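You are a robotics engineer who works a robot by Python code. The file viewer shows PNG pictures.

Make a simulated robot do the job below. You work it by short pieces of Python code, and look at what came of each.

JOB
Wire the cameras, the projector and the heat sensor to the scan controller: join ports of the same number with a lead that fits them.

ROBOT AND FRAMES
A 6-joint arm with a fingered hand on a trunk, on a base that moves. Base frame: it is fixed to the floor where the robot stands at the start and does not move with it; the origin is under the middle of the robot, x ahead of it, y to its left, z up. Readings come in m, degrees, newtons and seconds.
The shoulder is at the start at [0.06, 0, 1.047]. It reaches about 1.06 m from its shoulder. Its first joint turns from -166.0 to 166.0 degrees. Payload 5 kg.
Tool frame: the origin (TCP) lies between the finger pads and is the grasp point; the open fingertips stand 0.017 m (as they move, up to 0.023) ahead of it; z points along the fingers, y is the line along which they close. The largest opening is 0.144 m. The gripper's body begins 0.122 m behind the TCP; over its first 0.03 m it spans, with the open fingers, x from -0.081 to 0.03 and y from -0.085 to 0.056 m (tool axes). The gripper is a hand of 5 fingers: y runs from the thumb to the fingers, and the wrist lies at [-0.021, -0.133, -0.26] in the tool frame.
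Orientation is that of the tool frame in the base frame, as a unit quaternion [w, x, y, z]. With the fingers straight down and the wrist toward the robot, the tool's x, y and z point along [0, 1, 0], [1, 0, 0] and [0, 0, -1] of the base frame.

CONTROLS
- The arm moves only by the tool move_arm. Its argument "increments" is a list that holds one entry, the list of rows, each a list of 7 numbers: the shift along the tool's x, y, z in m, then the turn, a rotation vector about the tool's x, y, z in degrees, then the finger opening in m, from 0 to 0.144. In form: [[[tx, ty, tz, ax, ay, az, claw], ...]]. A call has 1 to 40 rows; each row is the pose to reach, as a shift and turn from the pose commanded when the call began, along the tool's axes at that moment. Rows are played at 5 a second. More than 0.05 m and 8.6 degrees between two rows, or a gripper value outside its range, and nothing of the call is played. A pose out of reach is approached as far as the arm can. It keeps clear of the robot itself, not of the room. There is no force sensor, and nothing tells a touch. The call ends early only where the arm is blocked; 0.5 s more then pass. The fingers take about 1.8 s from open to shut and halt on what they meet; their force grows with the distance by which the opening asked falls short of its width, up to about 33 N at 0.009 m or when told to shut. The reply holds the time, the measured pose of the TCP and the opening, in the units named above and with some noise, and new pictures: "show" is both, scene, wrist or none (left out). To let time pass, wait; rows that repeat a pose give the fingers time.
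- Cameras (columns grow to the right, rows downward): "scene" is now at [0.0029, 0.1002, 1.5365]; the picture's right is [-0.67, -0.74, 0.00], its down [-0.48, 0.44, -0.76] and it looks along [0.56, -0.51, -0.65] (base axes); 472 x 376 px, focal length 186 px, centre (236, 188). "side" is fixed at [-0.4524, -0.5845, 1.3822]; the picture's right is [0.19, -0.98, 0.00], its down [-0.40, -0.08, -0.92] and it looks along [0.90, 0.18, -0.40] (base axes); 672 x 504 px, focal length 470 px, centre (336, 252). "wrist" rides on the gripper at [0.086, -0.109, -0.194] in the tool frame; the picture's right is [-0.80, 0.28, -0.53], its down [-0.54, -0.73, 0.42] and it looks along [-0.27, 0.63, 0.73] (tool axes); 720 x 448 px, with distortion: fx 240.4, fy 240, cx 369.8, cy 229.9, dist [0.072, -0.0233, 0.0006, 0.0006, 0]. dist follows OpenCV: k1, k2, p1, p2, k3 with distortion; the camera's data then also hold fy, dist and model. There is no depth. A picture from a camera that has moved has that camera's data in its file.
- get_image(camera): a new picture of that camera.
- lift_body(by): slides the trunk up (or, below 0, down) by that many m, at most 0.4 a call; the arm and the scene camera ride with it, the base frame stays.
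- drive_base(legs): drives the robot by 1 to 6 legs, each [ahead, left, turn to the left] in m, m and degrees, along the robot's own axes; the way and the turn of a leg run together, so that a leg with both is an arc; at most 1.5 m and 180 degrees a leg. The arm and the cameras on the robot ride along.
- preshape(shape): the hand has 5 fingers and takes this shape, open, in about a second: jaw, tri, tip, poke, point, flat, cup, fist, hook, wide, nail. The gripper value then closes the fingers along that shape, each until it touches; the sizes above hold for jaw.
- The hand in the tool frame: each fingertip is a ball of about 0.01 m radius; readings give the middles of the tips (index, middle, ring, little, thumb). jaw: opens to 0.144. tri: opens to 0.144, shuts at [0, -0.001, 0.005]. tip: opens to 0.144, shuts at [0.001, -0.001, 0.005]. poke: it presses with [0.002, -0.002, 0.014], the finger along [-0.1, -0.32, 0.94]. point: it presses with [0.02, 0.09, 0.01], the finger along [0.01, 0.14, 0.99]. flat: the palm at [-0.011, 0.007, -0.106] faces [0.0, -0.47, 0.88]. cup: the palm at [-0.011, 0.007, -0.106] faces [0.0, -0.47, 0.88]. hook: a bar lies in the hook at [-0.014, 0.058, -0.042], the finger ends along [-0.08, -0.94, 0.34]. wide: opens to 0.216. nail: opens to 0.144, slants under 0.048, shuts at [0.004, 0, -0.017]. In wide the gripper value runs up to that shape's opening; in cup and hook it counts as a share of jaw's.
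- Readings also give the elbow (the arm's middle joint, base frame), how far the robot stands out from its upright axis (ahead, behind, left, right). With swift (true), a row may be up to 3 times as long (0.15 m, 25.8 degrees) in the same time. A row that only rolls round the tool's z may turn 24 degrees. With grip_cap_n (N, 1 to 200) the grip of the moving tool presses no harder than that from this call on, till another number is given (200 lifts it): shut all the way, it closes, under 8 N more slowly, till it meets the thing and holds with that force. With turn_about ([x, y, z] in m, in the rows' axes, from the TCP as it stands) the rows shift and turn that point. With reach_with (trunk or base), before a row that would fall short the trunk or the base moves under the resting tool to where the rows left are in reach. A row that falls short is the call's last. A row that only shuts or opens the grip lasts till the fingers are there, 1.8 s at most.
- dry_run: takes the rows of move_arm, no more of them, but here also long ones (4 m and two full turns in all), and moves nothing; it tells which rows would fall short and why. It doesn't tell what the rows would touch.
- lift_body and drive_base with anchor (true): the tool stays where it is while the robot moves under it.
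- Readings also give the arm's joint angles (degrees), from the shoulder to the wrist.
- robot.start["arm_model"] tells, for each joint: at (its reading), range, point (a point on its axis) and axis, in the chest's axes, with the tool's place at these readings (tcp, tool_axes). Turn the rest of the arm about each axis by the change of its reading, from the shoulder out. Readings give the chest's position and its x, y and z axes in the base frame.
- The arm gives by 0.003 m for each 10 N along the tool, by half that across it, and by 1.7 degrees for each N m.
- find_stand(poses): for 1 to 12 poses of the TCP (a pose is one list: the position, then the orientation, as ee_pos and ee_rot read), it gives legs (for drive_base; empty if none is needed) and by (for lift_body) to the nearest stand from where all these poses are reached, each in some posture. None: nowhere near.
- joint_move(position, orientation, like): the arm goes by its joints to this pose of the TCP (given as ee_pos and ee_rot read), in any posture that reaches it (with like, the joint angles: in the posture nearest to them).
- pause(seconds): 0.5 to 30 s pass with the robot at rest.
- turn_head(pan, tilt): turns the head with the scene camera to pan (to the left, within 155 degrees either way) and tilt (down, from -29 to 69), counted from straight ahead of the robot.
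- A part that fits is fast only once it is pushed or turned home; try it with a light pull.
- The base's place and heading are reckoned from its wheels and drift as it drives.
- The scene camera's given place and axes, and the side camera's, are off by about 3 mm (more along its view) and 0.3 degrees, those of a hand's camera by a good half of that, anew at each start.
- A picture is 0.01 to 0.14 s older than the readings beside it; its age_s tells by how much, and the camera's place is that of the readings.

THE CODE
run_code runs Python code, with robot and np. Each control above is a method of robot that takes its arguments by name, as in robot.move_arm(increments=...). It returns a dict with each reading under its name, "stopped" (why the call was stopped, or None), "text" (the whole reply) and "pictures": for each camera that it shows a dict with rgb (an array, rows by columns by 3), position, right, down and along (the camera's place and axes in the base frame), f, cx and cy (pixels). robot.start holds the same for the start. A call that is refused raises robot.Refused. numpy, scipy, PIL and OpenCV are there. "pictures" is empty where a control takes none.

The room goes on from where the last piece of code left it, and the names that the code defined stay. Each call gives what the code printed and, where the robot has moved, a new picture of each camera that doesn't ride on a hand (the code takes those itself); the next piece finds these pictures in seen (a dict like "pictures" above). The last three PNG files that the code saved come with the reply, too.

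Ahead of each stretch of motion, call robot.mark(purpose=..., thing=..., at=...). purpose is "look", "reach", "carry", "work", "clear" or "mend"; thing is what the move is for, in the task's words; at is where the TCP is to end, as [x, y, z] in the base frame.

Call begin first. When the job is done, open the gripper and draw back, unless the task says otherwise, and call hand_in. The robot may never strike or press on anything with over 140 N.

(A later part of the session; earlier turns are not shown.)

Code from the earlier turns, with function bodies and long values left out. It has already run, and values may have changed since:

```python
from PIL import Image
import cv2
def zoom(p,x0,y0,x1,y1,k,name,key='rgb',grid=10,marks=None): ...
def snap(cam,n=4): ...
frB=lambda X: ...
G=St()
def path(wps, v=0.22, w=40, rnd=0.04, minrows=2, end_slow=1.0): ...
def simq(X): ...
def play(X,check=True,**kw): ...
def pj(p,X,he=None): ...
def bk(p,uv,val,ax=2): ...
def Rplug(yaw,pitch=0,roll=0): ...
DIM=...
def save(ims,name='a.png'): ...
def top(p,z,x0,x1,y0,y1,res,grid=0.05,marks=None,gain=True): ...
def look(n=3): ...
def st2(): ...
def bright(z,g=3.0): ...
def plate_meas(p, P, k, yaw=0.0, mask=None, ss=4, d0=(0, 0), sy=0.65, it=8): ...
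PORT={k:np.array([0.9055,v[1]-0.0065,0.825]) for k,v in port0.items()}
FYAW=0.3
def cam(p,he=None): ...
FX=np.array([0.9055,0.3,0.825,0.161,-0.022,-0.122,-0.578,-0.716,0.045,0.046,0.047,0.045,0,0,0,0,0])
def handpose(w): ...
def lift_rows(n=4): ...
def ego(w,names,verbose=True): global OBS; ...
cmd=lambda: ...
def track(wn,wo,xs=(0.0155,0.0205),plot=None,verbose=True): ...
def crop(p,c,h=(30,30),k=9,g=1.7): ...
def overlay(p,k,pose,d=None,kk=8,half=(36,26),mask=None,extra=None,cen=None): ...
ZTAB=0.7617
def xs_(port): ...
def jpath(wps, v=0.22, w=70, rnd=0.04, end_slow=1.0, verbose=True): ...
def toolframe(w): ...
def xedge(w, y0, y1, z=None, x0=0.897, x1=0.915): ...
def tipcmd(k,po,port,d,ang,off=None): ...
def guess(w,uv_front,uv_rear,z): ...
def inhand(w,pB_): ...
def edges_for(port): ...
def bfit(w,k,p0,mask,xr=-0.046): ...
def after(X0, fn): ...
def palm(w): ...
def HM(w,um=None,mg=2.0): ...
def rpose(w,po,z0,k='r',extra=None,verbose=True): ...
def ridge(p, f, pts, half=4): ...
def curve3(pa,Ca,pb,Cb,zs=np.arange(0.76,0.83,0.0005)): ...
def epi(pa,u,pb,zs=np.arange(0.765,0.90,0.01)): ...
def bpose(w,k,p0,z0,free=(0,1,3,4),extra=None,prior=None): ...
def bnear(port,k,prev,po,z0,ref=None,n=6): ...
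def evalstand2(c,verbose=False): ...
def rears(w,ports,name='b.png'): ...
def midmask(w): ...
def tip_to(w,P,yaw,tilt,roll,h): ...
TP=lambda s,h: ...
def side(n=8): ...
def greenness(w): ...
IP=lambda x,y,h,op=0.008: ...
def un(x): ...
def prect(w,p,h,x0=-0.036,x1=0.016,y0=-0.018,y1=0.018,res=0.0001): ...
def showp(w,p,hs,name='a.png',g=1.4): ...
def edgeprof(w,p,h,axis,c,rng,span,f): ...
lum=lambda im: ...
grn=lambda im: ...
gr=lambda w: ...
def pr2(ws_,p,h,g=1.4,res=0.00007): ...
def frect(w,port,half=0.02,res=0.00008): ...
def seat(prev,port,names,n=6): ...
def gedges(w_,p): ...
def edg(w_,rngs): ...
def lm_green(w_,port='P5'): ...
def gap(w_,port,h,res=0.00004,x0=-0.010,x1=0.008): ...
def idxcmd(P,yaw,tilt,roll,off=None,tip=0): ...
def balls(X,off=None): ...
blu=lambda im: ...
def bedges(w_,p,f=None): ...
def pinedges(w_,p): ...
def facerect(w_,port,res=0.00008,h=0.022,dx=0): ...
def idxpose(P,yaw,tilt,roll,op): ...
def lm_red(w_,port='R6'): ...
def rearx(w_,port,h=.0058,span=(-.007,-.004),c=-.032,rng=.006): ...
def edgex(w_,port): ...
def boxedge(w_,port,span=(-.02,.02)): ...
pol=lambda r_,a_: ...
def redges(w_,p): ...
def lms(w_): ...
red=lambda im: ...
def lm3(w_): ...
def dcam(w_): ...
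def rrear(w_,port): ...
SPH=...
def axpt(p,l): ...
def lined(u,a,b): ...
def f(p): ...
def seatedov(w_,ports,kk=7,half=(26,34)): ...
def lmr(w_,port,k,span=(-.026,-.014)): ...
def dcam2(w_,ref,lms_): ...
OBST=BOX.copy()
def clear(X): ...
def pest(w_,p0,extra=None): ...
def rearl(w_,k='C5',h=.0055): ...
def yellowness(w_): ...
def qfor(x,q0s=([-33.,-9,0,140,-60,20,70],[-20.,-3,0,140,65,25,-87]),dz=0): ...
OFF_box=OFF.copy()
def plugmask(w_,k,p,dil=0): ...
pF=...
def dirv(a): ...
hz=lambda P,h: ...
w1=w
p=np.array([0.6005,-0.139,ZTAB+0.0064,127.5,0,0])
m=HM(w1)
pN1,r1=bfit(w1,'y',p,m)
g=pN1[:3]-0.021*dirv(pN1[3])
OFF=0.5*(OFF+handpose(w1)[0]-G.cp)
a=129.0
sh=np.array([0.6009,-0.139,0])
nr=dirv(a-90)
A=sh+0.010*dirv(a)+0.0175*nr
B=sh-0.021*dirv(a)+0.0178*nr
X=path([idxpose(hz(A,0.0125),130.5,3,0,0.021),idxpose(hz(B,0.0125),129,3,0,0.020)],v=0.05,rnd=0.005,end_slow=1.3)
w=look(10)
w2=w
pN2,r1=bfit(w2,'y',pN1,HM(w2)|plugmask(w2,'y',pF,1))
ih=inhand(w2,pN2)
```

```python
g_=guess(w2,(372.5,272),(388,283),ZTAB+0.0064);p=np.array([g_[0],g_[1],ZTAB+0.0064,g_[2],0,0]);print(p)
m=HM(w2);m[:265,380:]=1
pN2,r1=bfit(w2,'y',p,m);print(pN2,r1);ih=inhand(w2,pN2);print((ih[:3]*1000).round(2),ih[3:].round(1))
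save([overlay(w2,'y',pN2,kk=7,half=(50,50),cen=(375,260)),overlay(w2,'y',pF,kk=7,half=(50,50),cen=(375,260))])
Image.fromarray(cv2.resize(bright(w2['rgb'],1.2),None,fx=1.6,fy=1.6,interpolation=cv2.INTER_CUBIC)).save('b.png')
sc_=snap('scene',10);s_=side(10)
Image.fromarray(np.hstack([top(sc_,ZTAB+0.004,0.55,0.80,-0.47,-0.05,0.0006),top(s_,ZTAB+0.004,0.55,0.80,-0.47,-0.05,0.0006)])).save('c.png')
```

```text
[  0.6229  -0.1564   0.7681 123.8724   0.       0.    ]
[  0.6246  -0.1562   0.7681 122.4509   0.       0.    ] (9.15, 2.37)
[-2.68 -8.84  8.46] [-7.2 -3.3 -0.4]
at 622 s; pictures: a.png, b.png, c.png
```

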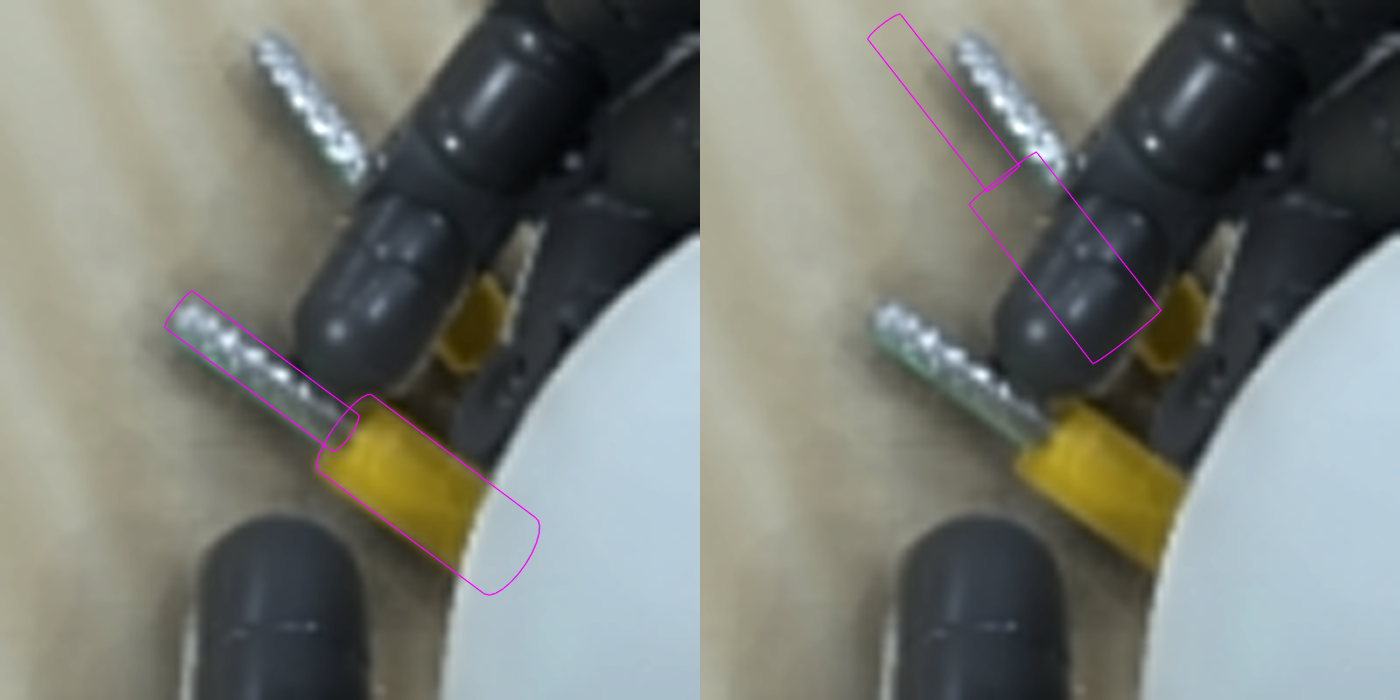

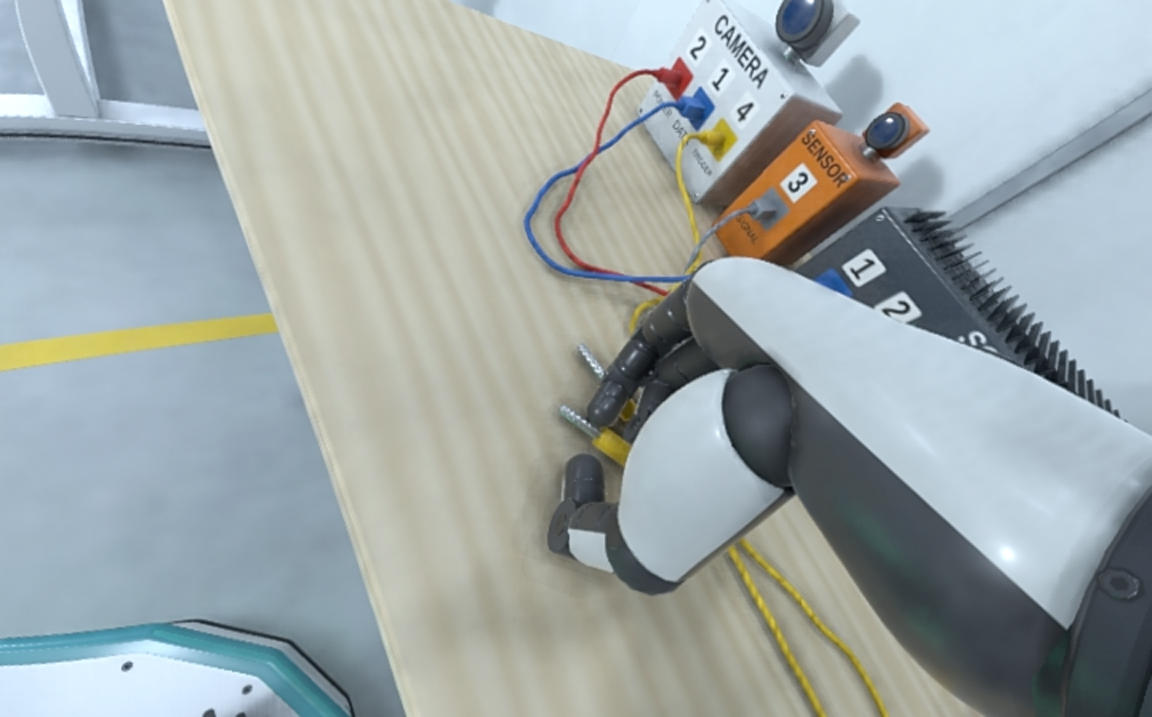

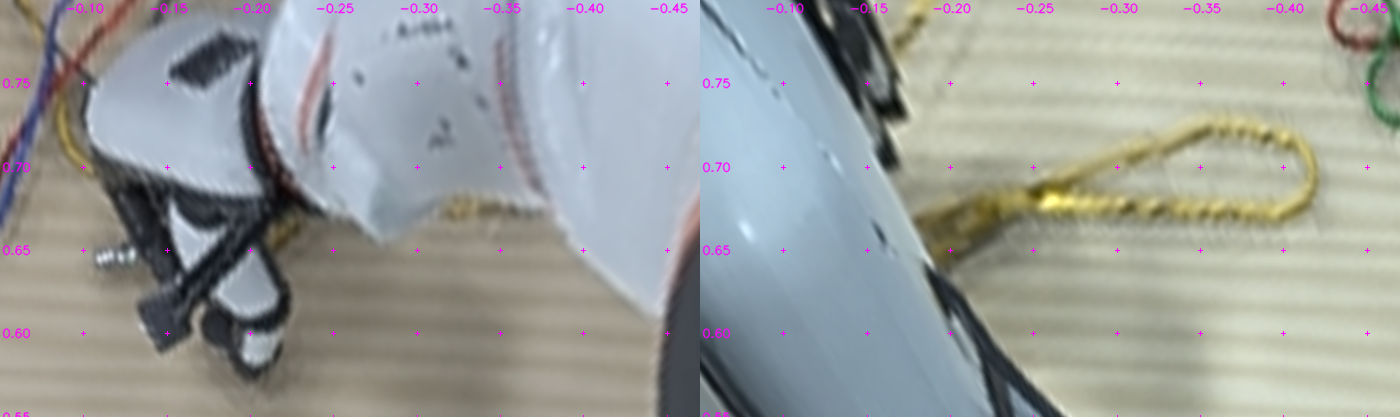

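```python
c0=cmd();fw=dirv(125);lf=dirv(215)
robot.mark(purpose='mend',thing='yellow lead: draw its plug clear of the other one',at=frB(c0[:3]+0.030*fw+0.010*lf).tolist())
play([np.r_[c0[:3]+0.002*fw+[0,0,-0.001],c0[3:],0.012],np.r_[c0[:3]+0.002*fw+[0,0,-0.002],c0[3:],0.0]],grip_cap_n=5)
w=look(8);w['corr']=np.zeros(6);w3=w;st2()
print('hand-cmd',((handpose(w)[0]-G.cp)*1000).round(2))
save([crop(w,(365,265),(50,45),8,1.3)])
```

```text
t 623.3 tcp [ 0.6126 -0.1584  0.7589] [129.53   3.15   0.01] dev mm [ 0.1 -1.5  2.7] [0.53 0.15 0.01] open 0.0167 tips [  5.3  16.8 -17.5   3.2 -16.5 -18.9]
hand-cmd [ 0.54 -0.5   1.79]
at 623 s; pictures: scene, side, a.png
```

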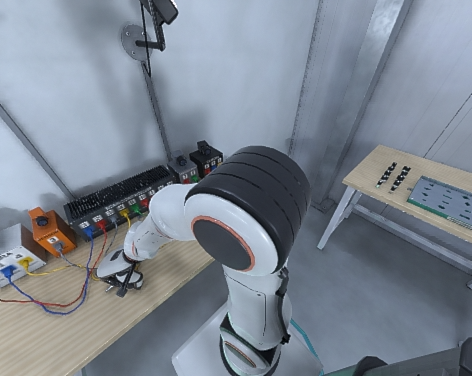

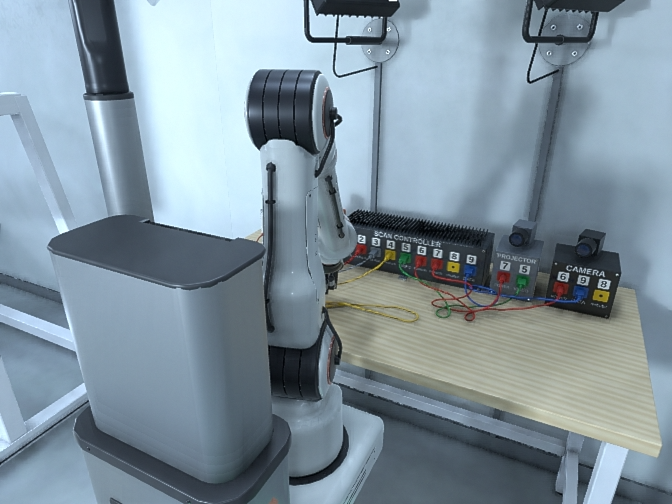

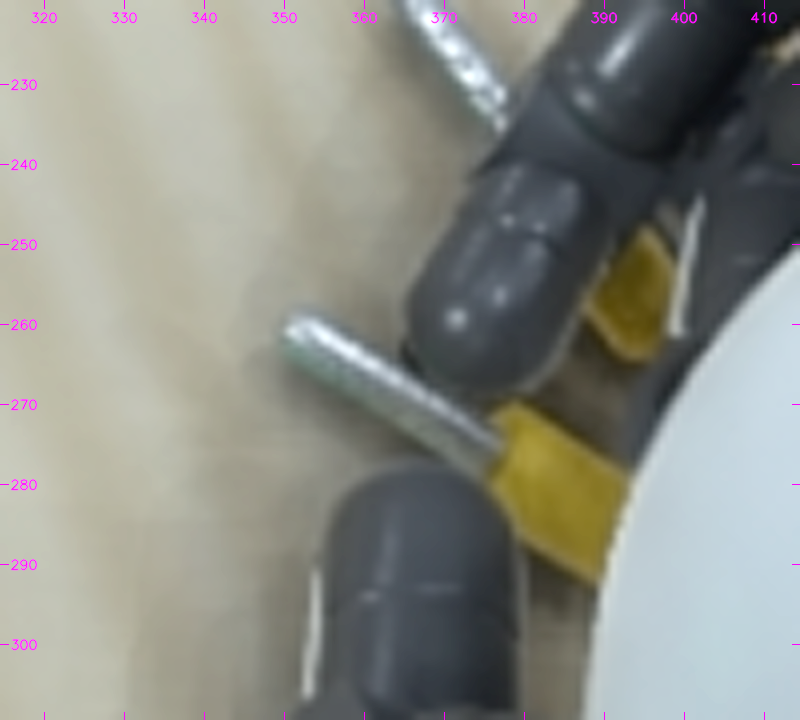

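```python
w=look(8);w['corr']=np.zeros(6);w3=w;st2()
save([crop(w,(365,265),(50,45),8,1.3)])
```

```text
t 623.3 tcp [ 0.6134 -0.1573  0.7593] [129.55   3.25   0.08] dev mm [ 0.8 -0.5  3.1] [0.55 0.25 0.08] open 0.0167 tips [  5.3  16.8 -17.5   3.2 -16.5 -18.9]
at 625 s; pictures: a.png
```

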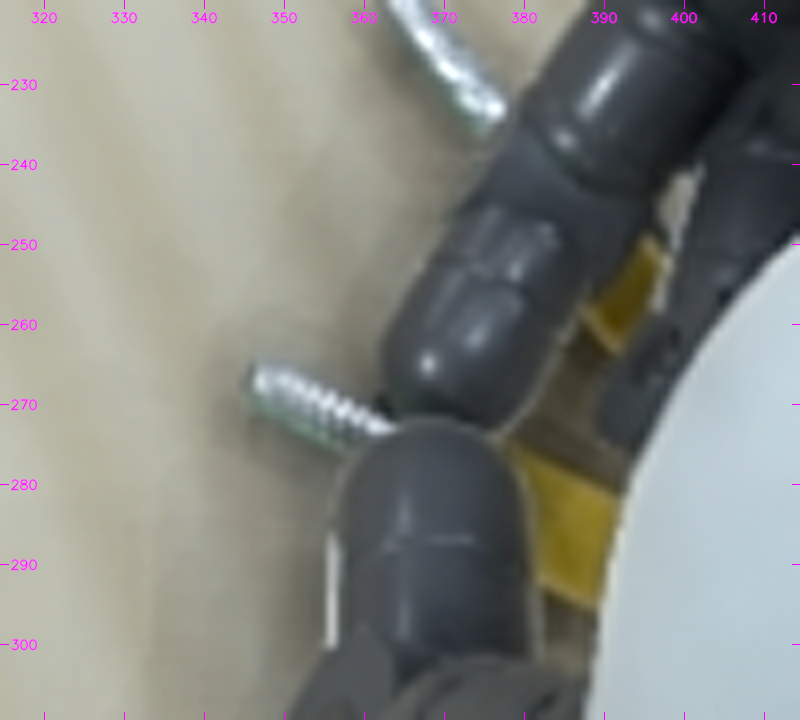

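```python
c0=cmd();G.copen=0.0
X=path([np.r_[c0[:3]+0.030*fw+0.010*lf,c0[3:],0.0]],v=0.05,end_slow=1.3)
print(len(X),simq(X))
robot.mark(purpose='mend',thing='yellow lead: draw its plug clear of the other one',at=frB(X[-1,:3]).tolist())
play(X)
play([np.r_[cmd(),0.026]])
w=look(8);w['corr']=np.zeros(6);w4=w;st2()
print('hand-cmd',((handpose(w)[0]-G.cp)*1000).round(2))
save([crop(w,(370,265),(55,50),8,1.3)])
```

```text
7 {'err': np.float64(0.0001), 'smin': np.float64(0.029), 'dq': array([1., 1., 0., 1., 1., 1., 1.]), 'q': array([-22.,  -5.,   0., 144.,  64.,  16., -84.]), 'lo': array([-22.,  -5.,   0., 141.,  63.,  16., -89.]), 'hi': array([-16.,  -2.,   0., 144.,  64.,  20., -84.])}
t 628.1 tcp [ 0.5887 -0.1383  0.7584] [129.65   3.19   0.07] dev mm [ 1.6 -0.3  2.2] [0.65 0.19 0.07] open 0.0262 tips [  3.1  24.2 -16.    2.6 -23.8 -17.8]
hand-cmd [2.04 0.75 1.26]
at 628 s; pictures: scene, side, a.png
```

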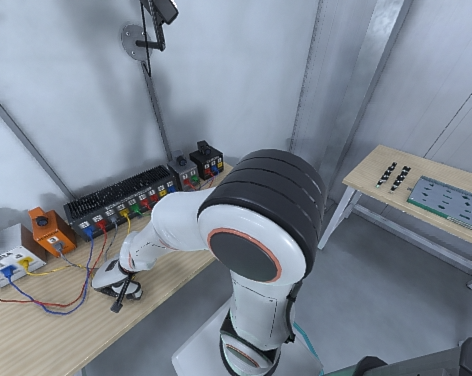

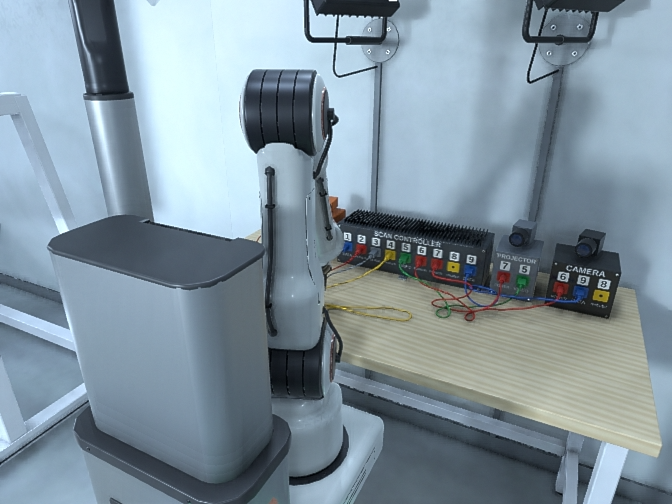

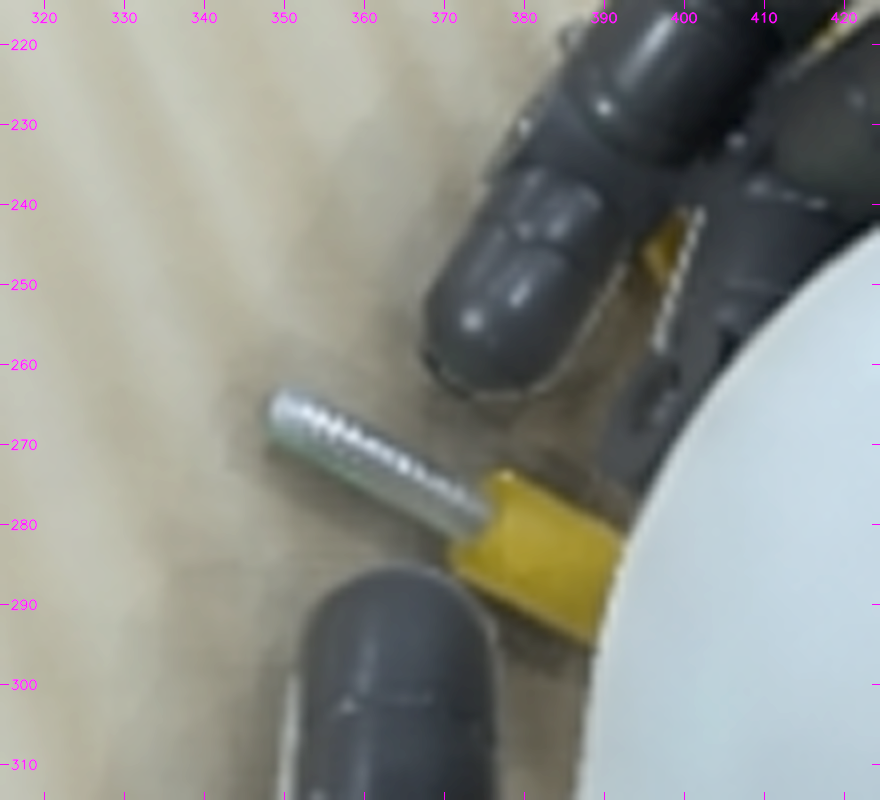

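```python
g_=guess(w4,(375,280),(389,288),ZTAB+0.0064);p=np.array([g_[0],g_[1],ZTAB+0.0064,g_[2],0,0]);print(p)
m=HM(w4);m[:268,382:]=1
pN3,r1=bfit(w4,'y',p,m);print(pN3,r1);ih=inhand(w4,pN3);print((ih[:3]*1000).round(2),ih[3:].round(1))
print('YF bit',bk(w4,np.array([397.,247.]),ZTAB+0.008))
g=pN3[:3]-0.021*dirv(pN3[3]);print('grip',g,'index',g+0.022*dirv(pN3[3]-90))
save([overlay(w4,'y',pN3,kk=10)])
```

```text
[  0.593   -0.1421   0.7681 129.8907   0.       0.    ]
[  0.5929  -0.1415   0.7681 129.7399   0.       0.    ] (9.46, 1.65)
[-4.99 -0.13 11.  ] [ 0.1 -3.2 -0. ]
YF bit [ 0.6371 -0.1214  0.7697]
grip [ 0.6063 -0.1576  0.7681] index [ 0.6232 -0.1436  0.7681]
at 628 s; pictures: a.png
```

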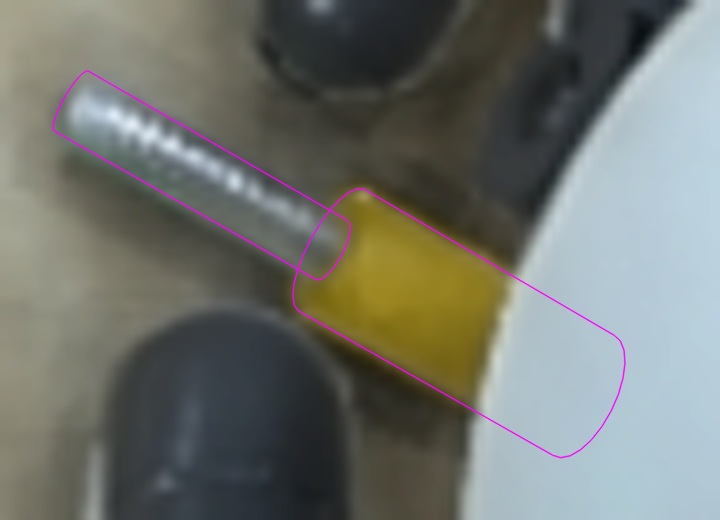

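```python
c0=cmd();a=pN3[3]
X=path([np.r_[c0[:3]-0.030*dirv(a)+[0,0,-0.001],c0[3:],0.022]],v=0.06,end_slow=1.3)
print(len(X),simq(X))
robot.mark(purpose='reach',thing='yellow lead, plug for port 8 of the scan controller',at=frB(X[-1,:3]).tolist())
play(X)
w=look(10);w['corr']=np.zeros(6);w5=w;st2()
print('hand-cmd',((handpose(w)[0]-G.cp)*1000).round(2))
m=HM(w5);m[:262,378:]=1
pN4,r1=bfit(w5,'y',pN3,m);print(pN4,r1);ih=inhand(w5,pN4);print((ih[:3]*1000).round(2),ih[3:].round(1))
save([crop(w,(360,265),(50,45),7,1.3),overlay(w5,'y',pN4,kk=7,half=(50,45),cen=(360,265))])
```

```text
6 {'err': np.float64(0.0001), 'smin': np.float64(0.029), 'dq': array([2., 1., 0., 1., 1., 1., 2.]), 'q': array([-17.,  -3.,   0., 143.,  64.,  19., -90.]), 'lo': array([-21.,  -5.,   0., 143.,  63.,  16., -90.]), 'hi': array([-17.,  -3.,   0., 144.,  65.,  19., -84.])}
t 629.6 tcp [ 0.6067 -0.1626  0.7589] [129.65   3.32  -0.03] dev mm [ 0.3 -1.5  3.7] [ 0.65  0.32 -0.03] open 0.0221 tips [  3.6  22.  -16.    3.3 -23.4 -18.4]
hand-cmd [ 0.76 -0.48  2.78]
[  0.5922  -0.1417   0.7681 130.1284   0.       0.    ] (7.81, 1.73)
[25.36 -1.23  8.7 ] [ 0.5 -3.4  0.1]
at 630 s; pictures: scene, side, a.png
```

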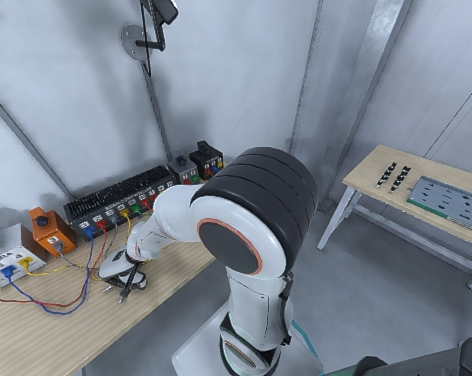

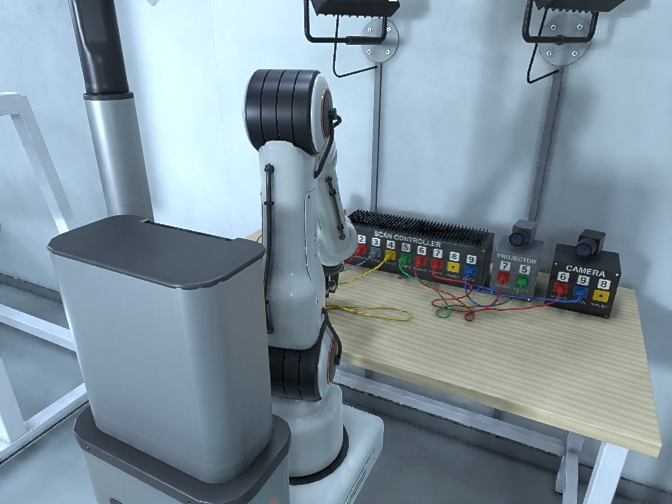

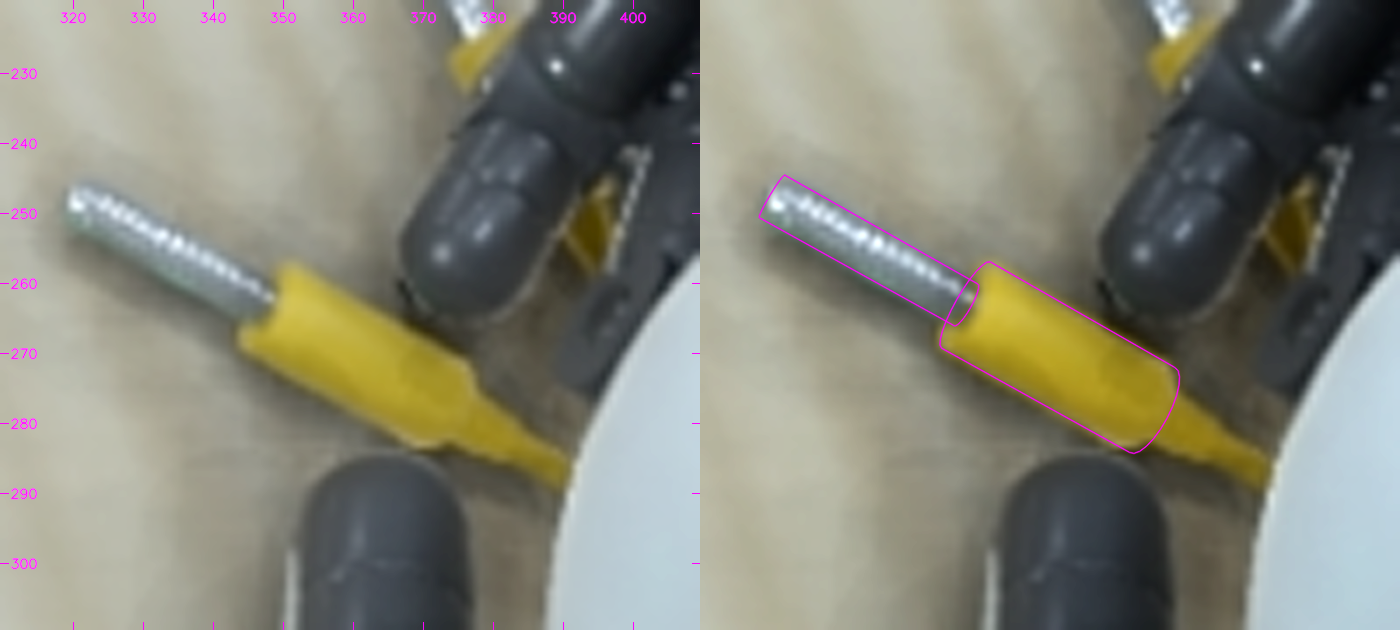

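```python
c0=cmd();c1=np.r_[c0[:3]+[0,0,-0.0015]+0.0012*dirv(a-90),c0[3:]]
robot.mark(purpose='reach',thing='yellow lead, plug for port 8 of the scan controller',at=frB(c1[:3]).tolist())
play([np.r_[c1,0.019]])
play([np.r_[c1,0.0]],grip_cap_n=5)
play([np.r_[c1,0.0]],grip_cap_n=15)
w=look(10);w['corr']=np.zeros(6);w6=w;st2()
print('hand-cmd',((handpose(w)[0]-G.cp)*1000).round(2))
m=HM(w6);m[:262,378:]=1
pN5,r1=bfit(w6,'y',pN4,m);print(pN5,r1);ih=inhand(w6,pN5);print((ih[:3]*1000).round(2),ih[3:].round(1))
save([crop(w,(355,268),(48,36),7,1.3),overlay(w6,'y',pN5,kk=7,half=(48,36),cen=(355,268))])
```

```text
t 632.3 tcp [ 0.6087 -0.1628  0.7559] [129.64   3.22   0.21] dev mm [ 1.4 -2.5  2.2] [0.64 0.22 0.21] open 0.0058 tips [  5.   10.8 -16.6   3.1 -14.3 -18.3]
hand-cmd [ 1.88 -1.46  1.27]
[  0.5893  -0.1435   0.7681 132.6278   0.       0.    ] (8.13, 1.73)
[27.47  3.66 11.63] [ 3.  -3.3  0. ]
at 632 s; pictures: scene, side, a.png
```

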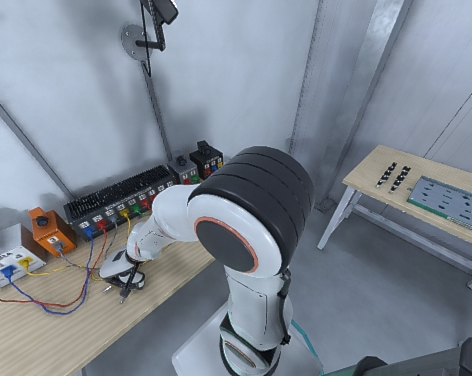

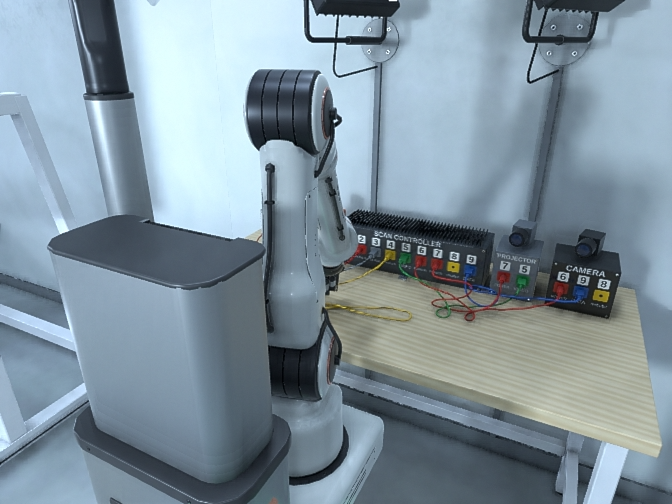

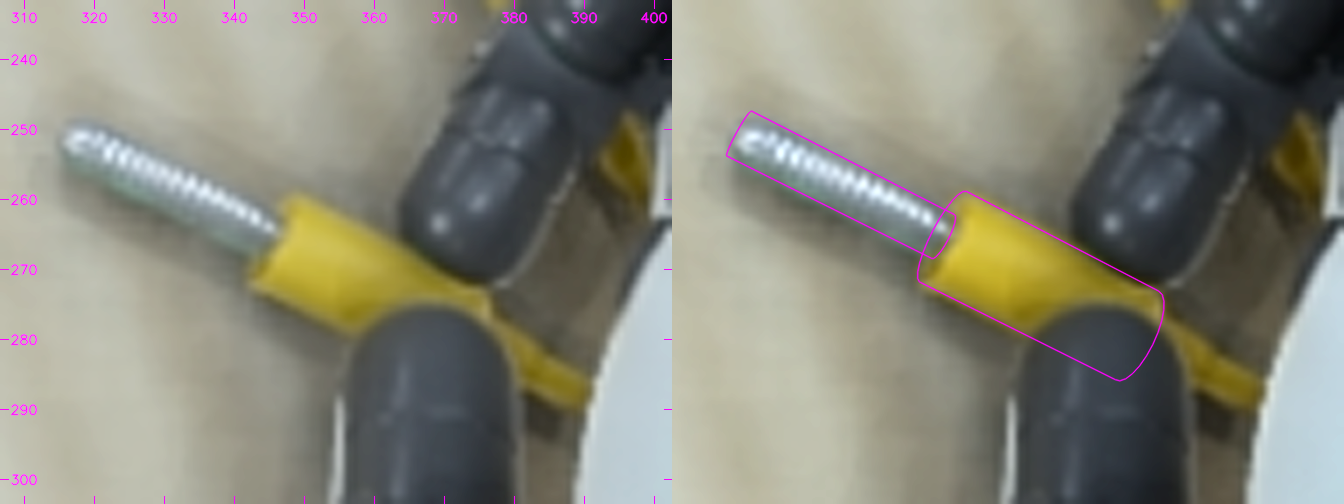

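```python
po=ih.copy();Z0=po[2]-(po[0]-0.004)*np.tan(np.radians(po[4]));print('Z0',Z0,Rplug(*po[3:])[:,0])
ex=np.zeros((448,720),bool);ex[:262,378:]=1
pb,pcb=rpose(w6,po,Z0,'y',extra=ex);po_b=pb.copy()
print(np.round(OBST,3));print(np.round(SPH*1000))
print(DIM,{k:PORT[k].round(4) for k in ('C7','C8','C9','R9','R8')},FYAW,OFF_box)
```

```text
Z0 0.012973699016572533 [ 0.997   0.0526 -0.0571]
in hand [27.39  3.66 11.63] [ 3.  -3.3] colour pitch -5.1 +- 0.3 (8.0, 1.72)
[[ 0.907  1.05  -0.535 -0.09   0.92 ]
 [ 0.909  1.05  -0.66  -0.55   0.893]
 [ 0.917  1.05  -0.635 -0.575  0.968]
 [ 0.909  1.05  -0.84  -0.69   0.893]
 [ 0.917  1.05  -0.795 -0.735  0.968]]
[[   0.  -50.  -30.   18.]
 [   0.  -60.  -80.   25.]
 [ -20.  -25. -135.   60.]
 [ -20.  -80. -190.   47.]
 [ -21. -133. -260.   60.]
 [  86. -109. -194.   30.]
 [  10.   60.  -70.   15.]]
{'y': [0.029, 0.0031, 0.0031, 0.0297, 0.0064, 0.0064], 'r': [0.0098, 0.0027, 0.0027, 0.0288, 0.00615, 0.00615], 'b': [0.012, 0.0058, 0.0039, 0.0287, 0.0075, 0.0058], 'g': [np.float64(0.009059399999999999), np.float64(0.0070462), np.float64(0.00221452), np.float64(0.029694699999999997), np.float64(0.009864679999999999), np.float64(0.005536299999999999)], 's': [np.float64(0.008809926295444236), np.float64(0.0057707627479470554), np.float64(0.0022), np.float64(0.02959980342149776), np.float64(0.008156595133847751), np.float64(0.005235658612507718)]} {'C7': array([ 0.9091, -0.4017,  0.8202]), 'C8': array([ 0.9093, -0.4477,  0.8202]), 'C9': array([ 0.9096, -0.4937,  0.8202]), 'R9': array([ 0.9106, -0.7644,  0.8202]), 'R8': array([ 0.9108, -0.8094,  0.8202])} 0.30286535043354107 [0.0028 0.0008 0.0002]
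at 632 s; pictures: none, as the robot has not moved
```

```python
OFF_bench=OFF.copy();OFF=OFF_box.copy()
po=po_b.copy();po[5]=-6.0
t=tipcmd('y',po,'C8',(-65,0,10),(0,0,0));print(t)
c0=cmd()
X=after(np.array(lift_rows(2)),lambda:jpath([np.r_[c0[:3]+[0.012,-0.012,0.085],c0[3:]+[-5,0,0],0],np.r_[0.72,-0.36,0.865,20,4,6,0],np.r_[t,0]],v=0.17,w=70,rnd=[0.04,0.06],end_slow=1.4))
print(len(X));print(np.c_[X[:,:3].round(3),X[:,3:6].round(0),clear(X).min(1)][::2])
print(simq(X))
for d in (0,10,14): print(d,clear(tipcmd('y',po,'C8',(d,0,0),(0,0,0))))
```

```text
[ 0.7857 -0.45    0.8167 -2.7938  2.8549  6.0621]
rows 28 max turn 8.2 tilt 2.0 11.0 roll -0.0 20.0 {'err': np.float64(0.0001), 'smin': np.float64(0.038), 'dq': array([2., 4., 0., 3., 7., 3., 8.]), 'q': array([ -2.,  21.,   0., 100., -56.,  76.,  91.]), 'lo': array([-17., -11.,   0., 100., -56.,  21., -82.]), 'hi': array([ -2.,  21.,   0., 142.,  56.,  76.,  91.])}
30
[[  0.607  -0.16    0.762 129.      3.      0.    239.   ]
 [  0.608  -0.161   0.773 129.      3.     -0.    238.   ]
 [  0.612  -0.165   0.797 127.      4.     -0.    233.   ]
 [  0.619  -0.174   0.824 123.      5.      1.    222.   ]
 [  0.628  -0.19    0.838 115.      7.      4.    203.   ]
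 [  0.64   -0.211   0.844 105.     10.      9.    181.   ]
 [  0.652  -0.233   0.847  93.     11.     14.    162.   ]
 [  0.664  -0.256   0.85   80.     10.     18.    148.   ]
 [  0.676  -0.278   0.853  67.      7.     20.    139.   ]
 [  0.688  -0.3     0.857  53.      4.     19.    134.   ]
 [  0.701  -0.324   0.859  39.      2.     16.    134.   ]
 [  0.718  -0.353   0.858  26.      2.     11.    133.   ]
 [  0.745  -0.394   0.846  11.      3.      6.    125.   ]
 [  0.771  -0.43    0.828   2.      3.      6.    101.   ]
 [  0.784  -0.448   0.818  -2.      3.      6.     84.   ]]
{'err': np.float64(0.0001), 'smin': np.float64(0.037), 'dq': array([2., 4., 0., 3., 7., 3., 8.]), 'q': array([ -2.,  21.,   0., 100., -56.,  76.,  91.]), 'lo': array([-17., -11.,   0., 100., -56.,  20., -91.]), 'hi': array([ -2.,  21.,   0., 142.,  64.,  76.,  91.])}
0 [[ 35  30  23  68 118  65  35]]
10 [[ 25  20  13  61 114  65  25]]
14 [[ 21  16   9  59 112  65  21]]
at 632 s; pictures: none, as the robot has not moved
```

```python
robot.mark(purpose='carry',thing='yellow lead, plug for port 8 of the scan controller',at=frB(X[-1,:3]).tolist())
play(X)
ws=look(10);ws['corr']=np.zeros(6);st2()
Image.fromarray(cv2.resize(bright(ws['rgb'],1.2),None,fx=1.6,fy=1.6,interpolation=cv2.INTER_CUBIC)).save('a.png')
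save([crop(ws,(355,268),(48,36),7,1.3),overlay(toolframe(ws),'y',po,kk=7,half=(48,36),cen=(355,268))],'b.png')
```

```text
t 639.0 tcp [ 0.79   -0.4501  0.8169] [-2.23  2.78  5.83] dev mm [ 4.3 -0.2  0.2] [ 0.56 -0.08 -0.23] open 0.0055 tips [  5.   10.8 -16.6   3.8 -14.3 -18.5]
at 639 s; pictures: scene, side, a.png, b.png
```

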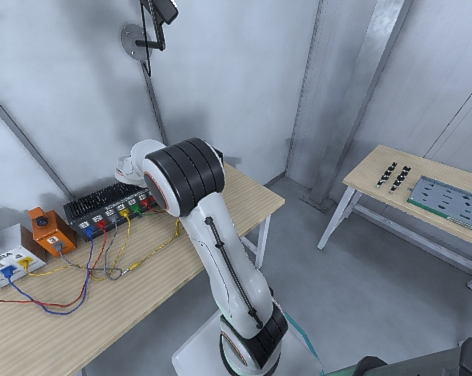

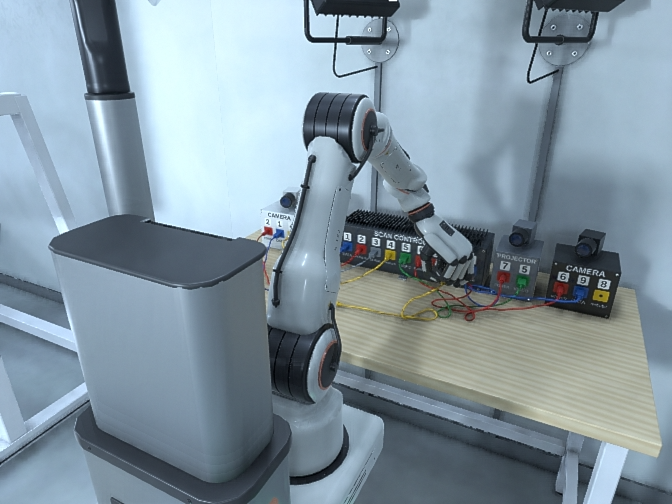

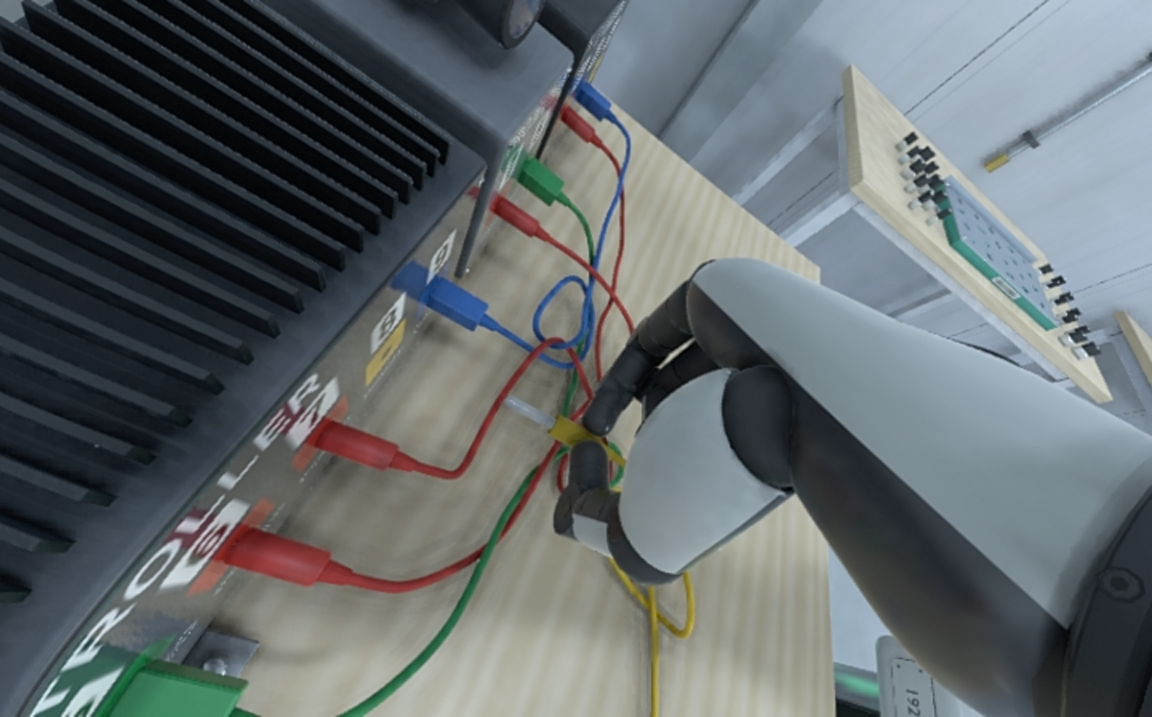

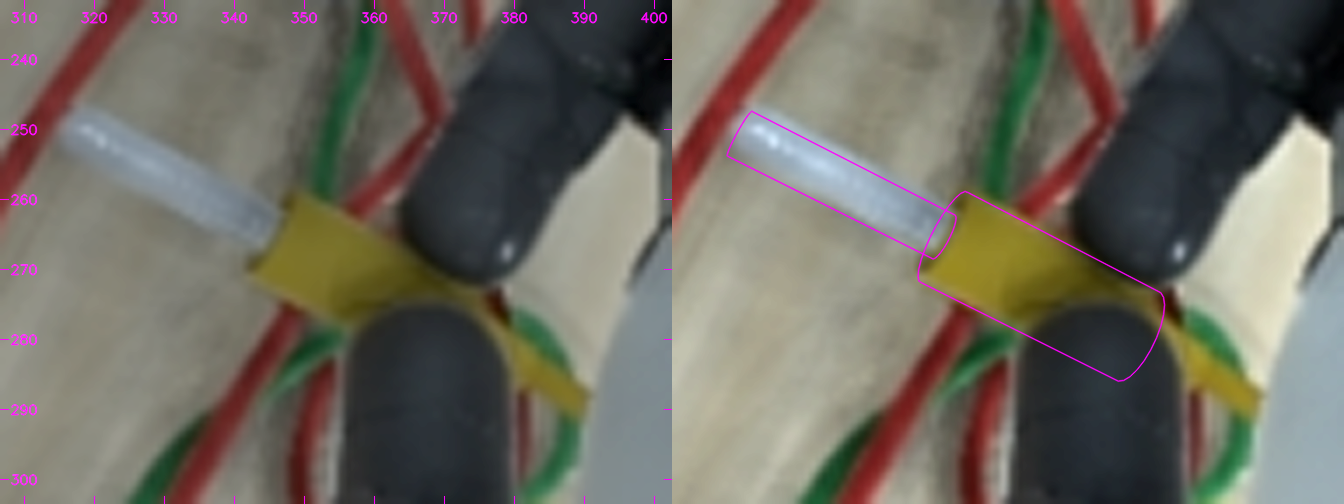

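```python
print([(p['i'],cam(p)[0].round(3).tolist()) for p in G.pics[-26:] if 'corr' in p])
Image.fromarray(bright(zoom(s_,400,245,520,330,9,None),1.4)).save('a.png')
```

```text
[(321, [0.933, -0.44, 0.991]), (322, [0.94, -0.44, 0.991]), (323, [0.94, -0.44, 0.991]), (324, [0.937, -0.439, 0.991]), (325, [0.836, -0.754, 1.004]), (326, [0.845, -0.786, 0.941]), (327, [0.842, -0.787, 0.94]), (328, [0.848, -0.72, 1.023]), (329, [0.842, -0.355, 1.045]), (330, [0.907, -0.362, 1.041]), (331, [0.907, -0.362, 1.04]), (332, [0.92, -0.362, 1.038]), (333, [0.928, -0.362, 1.038]), (334, [0.93, -0.363, 1.038]), (335, [0.936, -0.363, 1.038]), (336, [0.937, -0.363, 1.039]), (337, [0.933, -0.361, 1.04]), (338, [0.492, -0.181, 0.989]), (339, [0.453, -0.152, 0.958]), (340, [0.485, -0.171, 0.959]), (341, [0.482, -0.169, 0.957]), (342, [0.483, -0.168, 0.958]), (343, [0.458, -0.149, 0.957]), (344, [0.476, -0.174, 0.958]), (345, [0.479, -0.173, 0.955]), (346, [0.87, -0.366, 1.025])]
at 639 s; pictures: a.png
```

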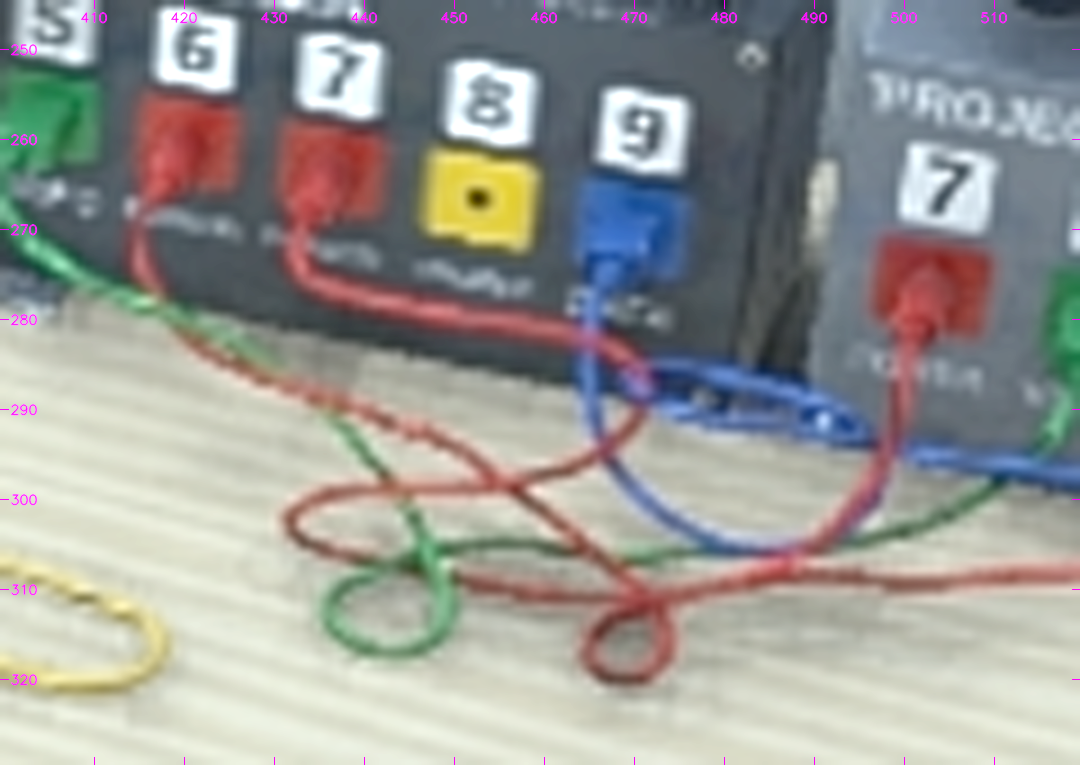

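```python
ws7=G.pics[329]
ego(ws,['C8']);print('ego',cam(ws)[0],(handpose(ws)[0]-G.cp)*1000)
w_t=dict(ws);w_t['corr']=ws7['corr'].copy()
for i in range(3): track(w_t,ws7,xs=xs_('C8'),verbose=(i==2))
print('track',cam(w_t)[0],(handpose(w_t)[0]-G.cp)*1000,pj(w_t,PORT['C8']),pj(ws,PORT['C8']))
Ca=np.array([(430,469),(460,473),(480,438),(500,402),(520,368),(545,345)])/1.6
Cb=np.array([(432,268),(432,273),(434,275.5),(440,277.5),(450,279.5),(460,281),(467,283.5),(471,287)])
print(curve3(ws,Ca,s_,Cb).round(4))
save([facerect(ws,'C8'),facerect(ws7,'C8')])
```

```text
resid [('C8', [0.01, -0.0], 0.12)]
corr mm [-0.68 -0.76  0.2 ] [-0.013  0.01  -0.007] face [0.9068 0.3091 0.8202] [45.11 46.01 48.16 45.04]
ego [ 0.8691 -0.3671  1.025 ] [ 4.0298 -1.8904 -0.6488]
track n 28 dy,dz mm [ 0.01 -0.01] roll -0.004 last [ 0.   -0.01 -0.01] tip sig mm [0.13 0.16] rms deg 0.062 angles [ 2. 56.]
track [ 0.8697 -0.3662  1.026 ] [ 4.6338 -1.2225  0.3911] [241.9029 220.268 ] [240.6757 220.0769]
[[ 0.8615 -0.4078  0.8075  0.0391]
 [ 0.848  -0.4103  0.815   0.0437]
 [ 0.8467 -0.4319  0.8105  0.135 ]
 [ 0.8461 -0.4557  0.811   0.1496]
 [ 0.845  -0.4804  0.8135  0.0663]
 [ 0.8373 -0.5038  0.814   0.0716]]
at 639 s; pictures: a.png
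```

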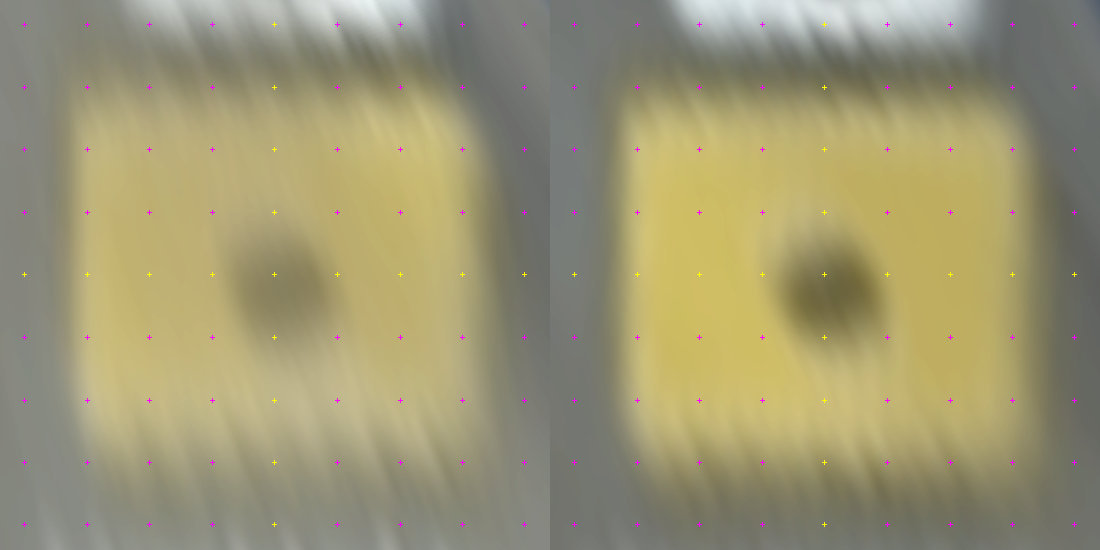

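```python
ego_corr=ws['corr'].copy()
uv8=plate_meas(ws,PORT['C8'],'y',FYAW,None,d0=(0,0))[0]
def shiftcam(w_,d):
    Rc_=cam(dict(w_,corr=np.zeros(6)))[1];w_['corr']=w_['corr']+np.r_[Rc_.T@np.array(d,float),0,0,0]
for i in range(3):
    w_u=dict(w_t);shiftcam(w_u,[0.001,0,0]);J=(pj(w_u,PORT['C8'])-pj(w_t,PORT['C8']));r=uv8-pj(w_t,PORT['C8']);dx=J@r/(J@J);shiftcam(w_t,[dx*0.001,0,0])
    track(w_t,ws7,xs=xs_('C8'),verbose=False)
print('track+x',cam(w_t)[0],'res px',uv8-pj(w_t,PORT['C8']),'hand-cmd',(handpose(w_t)[0]-G.cp)*1000)
for nm,w_ in (('ego',ws),('track',w_t)):
    print(nm);dcam2(w_,ws7,[('C6','r'),('C9','b'),('P7','r'),('P5','g')])
    print([np.round(lmr(w_,*l),2).tolist() for l in [('C6','r'),('C7','r'),('C9','b'),('P7','r'),('P5','g')]])
    e=np.array([xedge(w_,*yr)[0]-FX[0] for yr in edges_for('C8')]);print('edge',(np.nanpercentile(e,[25,50,75])*1000).round(2))
e=np.array([xedge(ws7,*yr)[0]-FX[0] for yr in edges_for('C8')]);print('edge ws7',(np.nanpercentile(e,[25,50,75])*1000).round(2))
ps,pcs=rpose(ws,po,Z0,'y')
save([overlay(toolframe(ws),'y',ps,kk=10,half=(40,28),cen=(348,266))],'b.png')
rears(w_t,['C6','C7','C9','P7'],'a.png')
```

```text
track+x [ 0.8688 -0.3662  1.0259] res px [-0.1161  0.2431] hand-cmd [ 3.7594 -1.2987  0.3871]
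ego
landmarks [-0.43 -0.12 -0.17  0.2 ] slopes [-0.06  0.62  1.04  1.28] cam error y,z [-0.41 -0.39] res [ 0.01  0.05 -0.17  0.11]
[[-0.5, -0.06], [-1.22, 0.17], [0.2, 0.62], [0.05, 1.04], [1.95, 1.28]]
edge [-7.66 -6.27 -1.52]
track
landmarks [ 0.27 -0.16 -0.79 -0.18] slopes [-0.05  0.62  1.04  1.28] cam error y,z [0.17 0.54] res [ 0.07  0.   -0.4   0.33]
[[0.2, -0.05], [-0.73, 0.17], [0.16, 0.62], [-0.57, 1.04], [1.57, 1.28]]
edge [-7.6  -6.43 -1.52]
edge ws7 [-10.    -7.5   -2.57]
in hand [27.93  3.08 11.6 ] [ 1.4 -3.3] colour pitch -4.7 +- 0.5 (5.22, 1.41)
at 639 s; pictures: b.png, a.png
```

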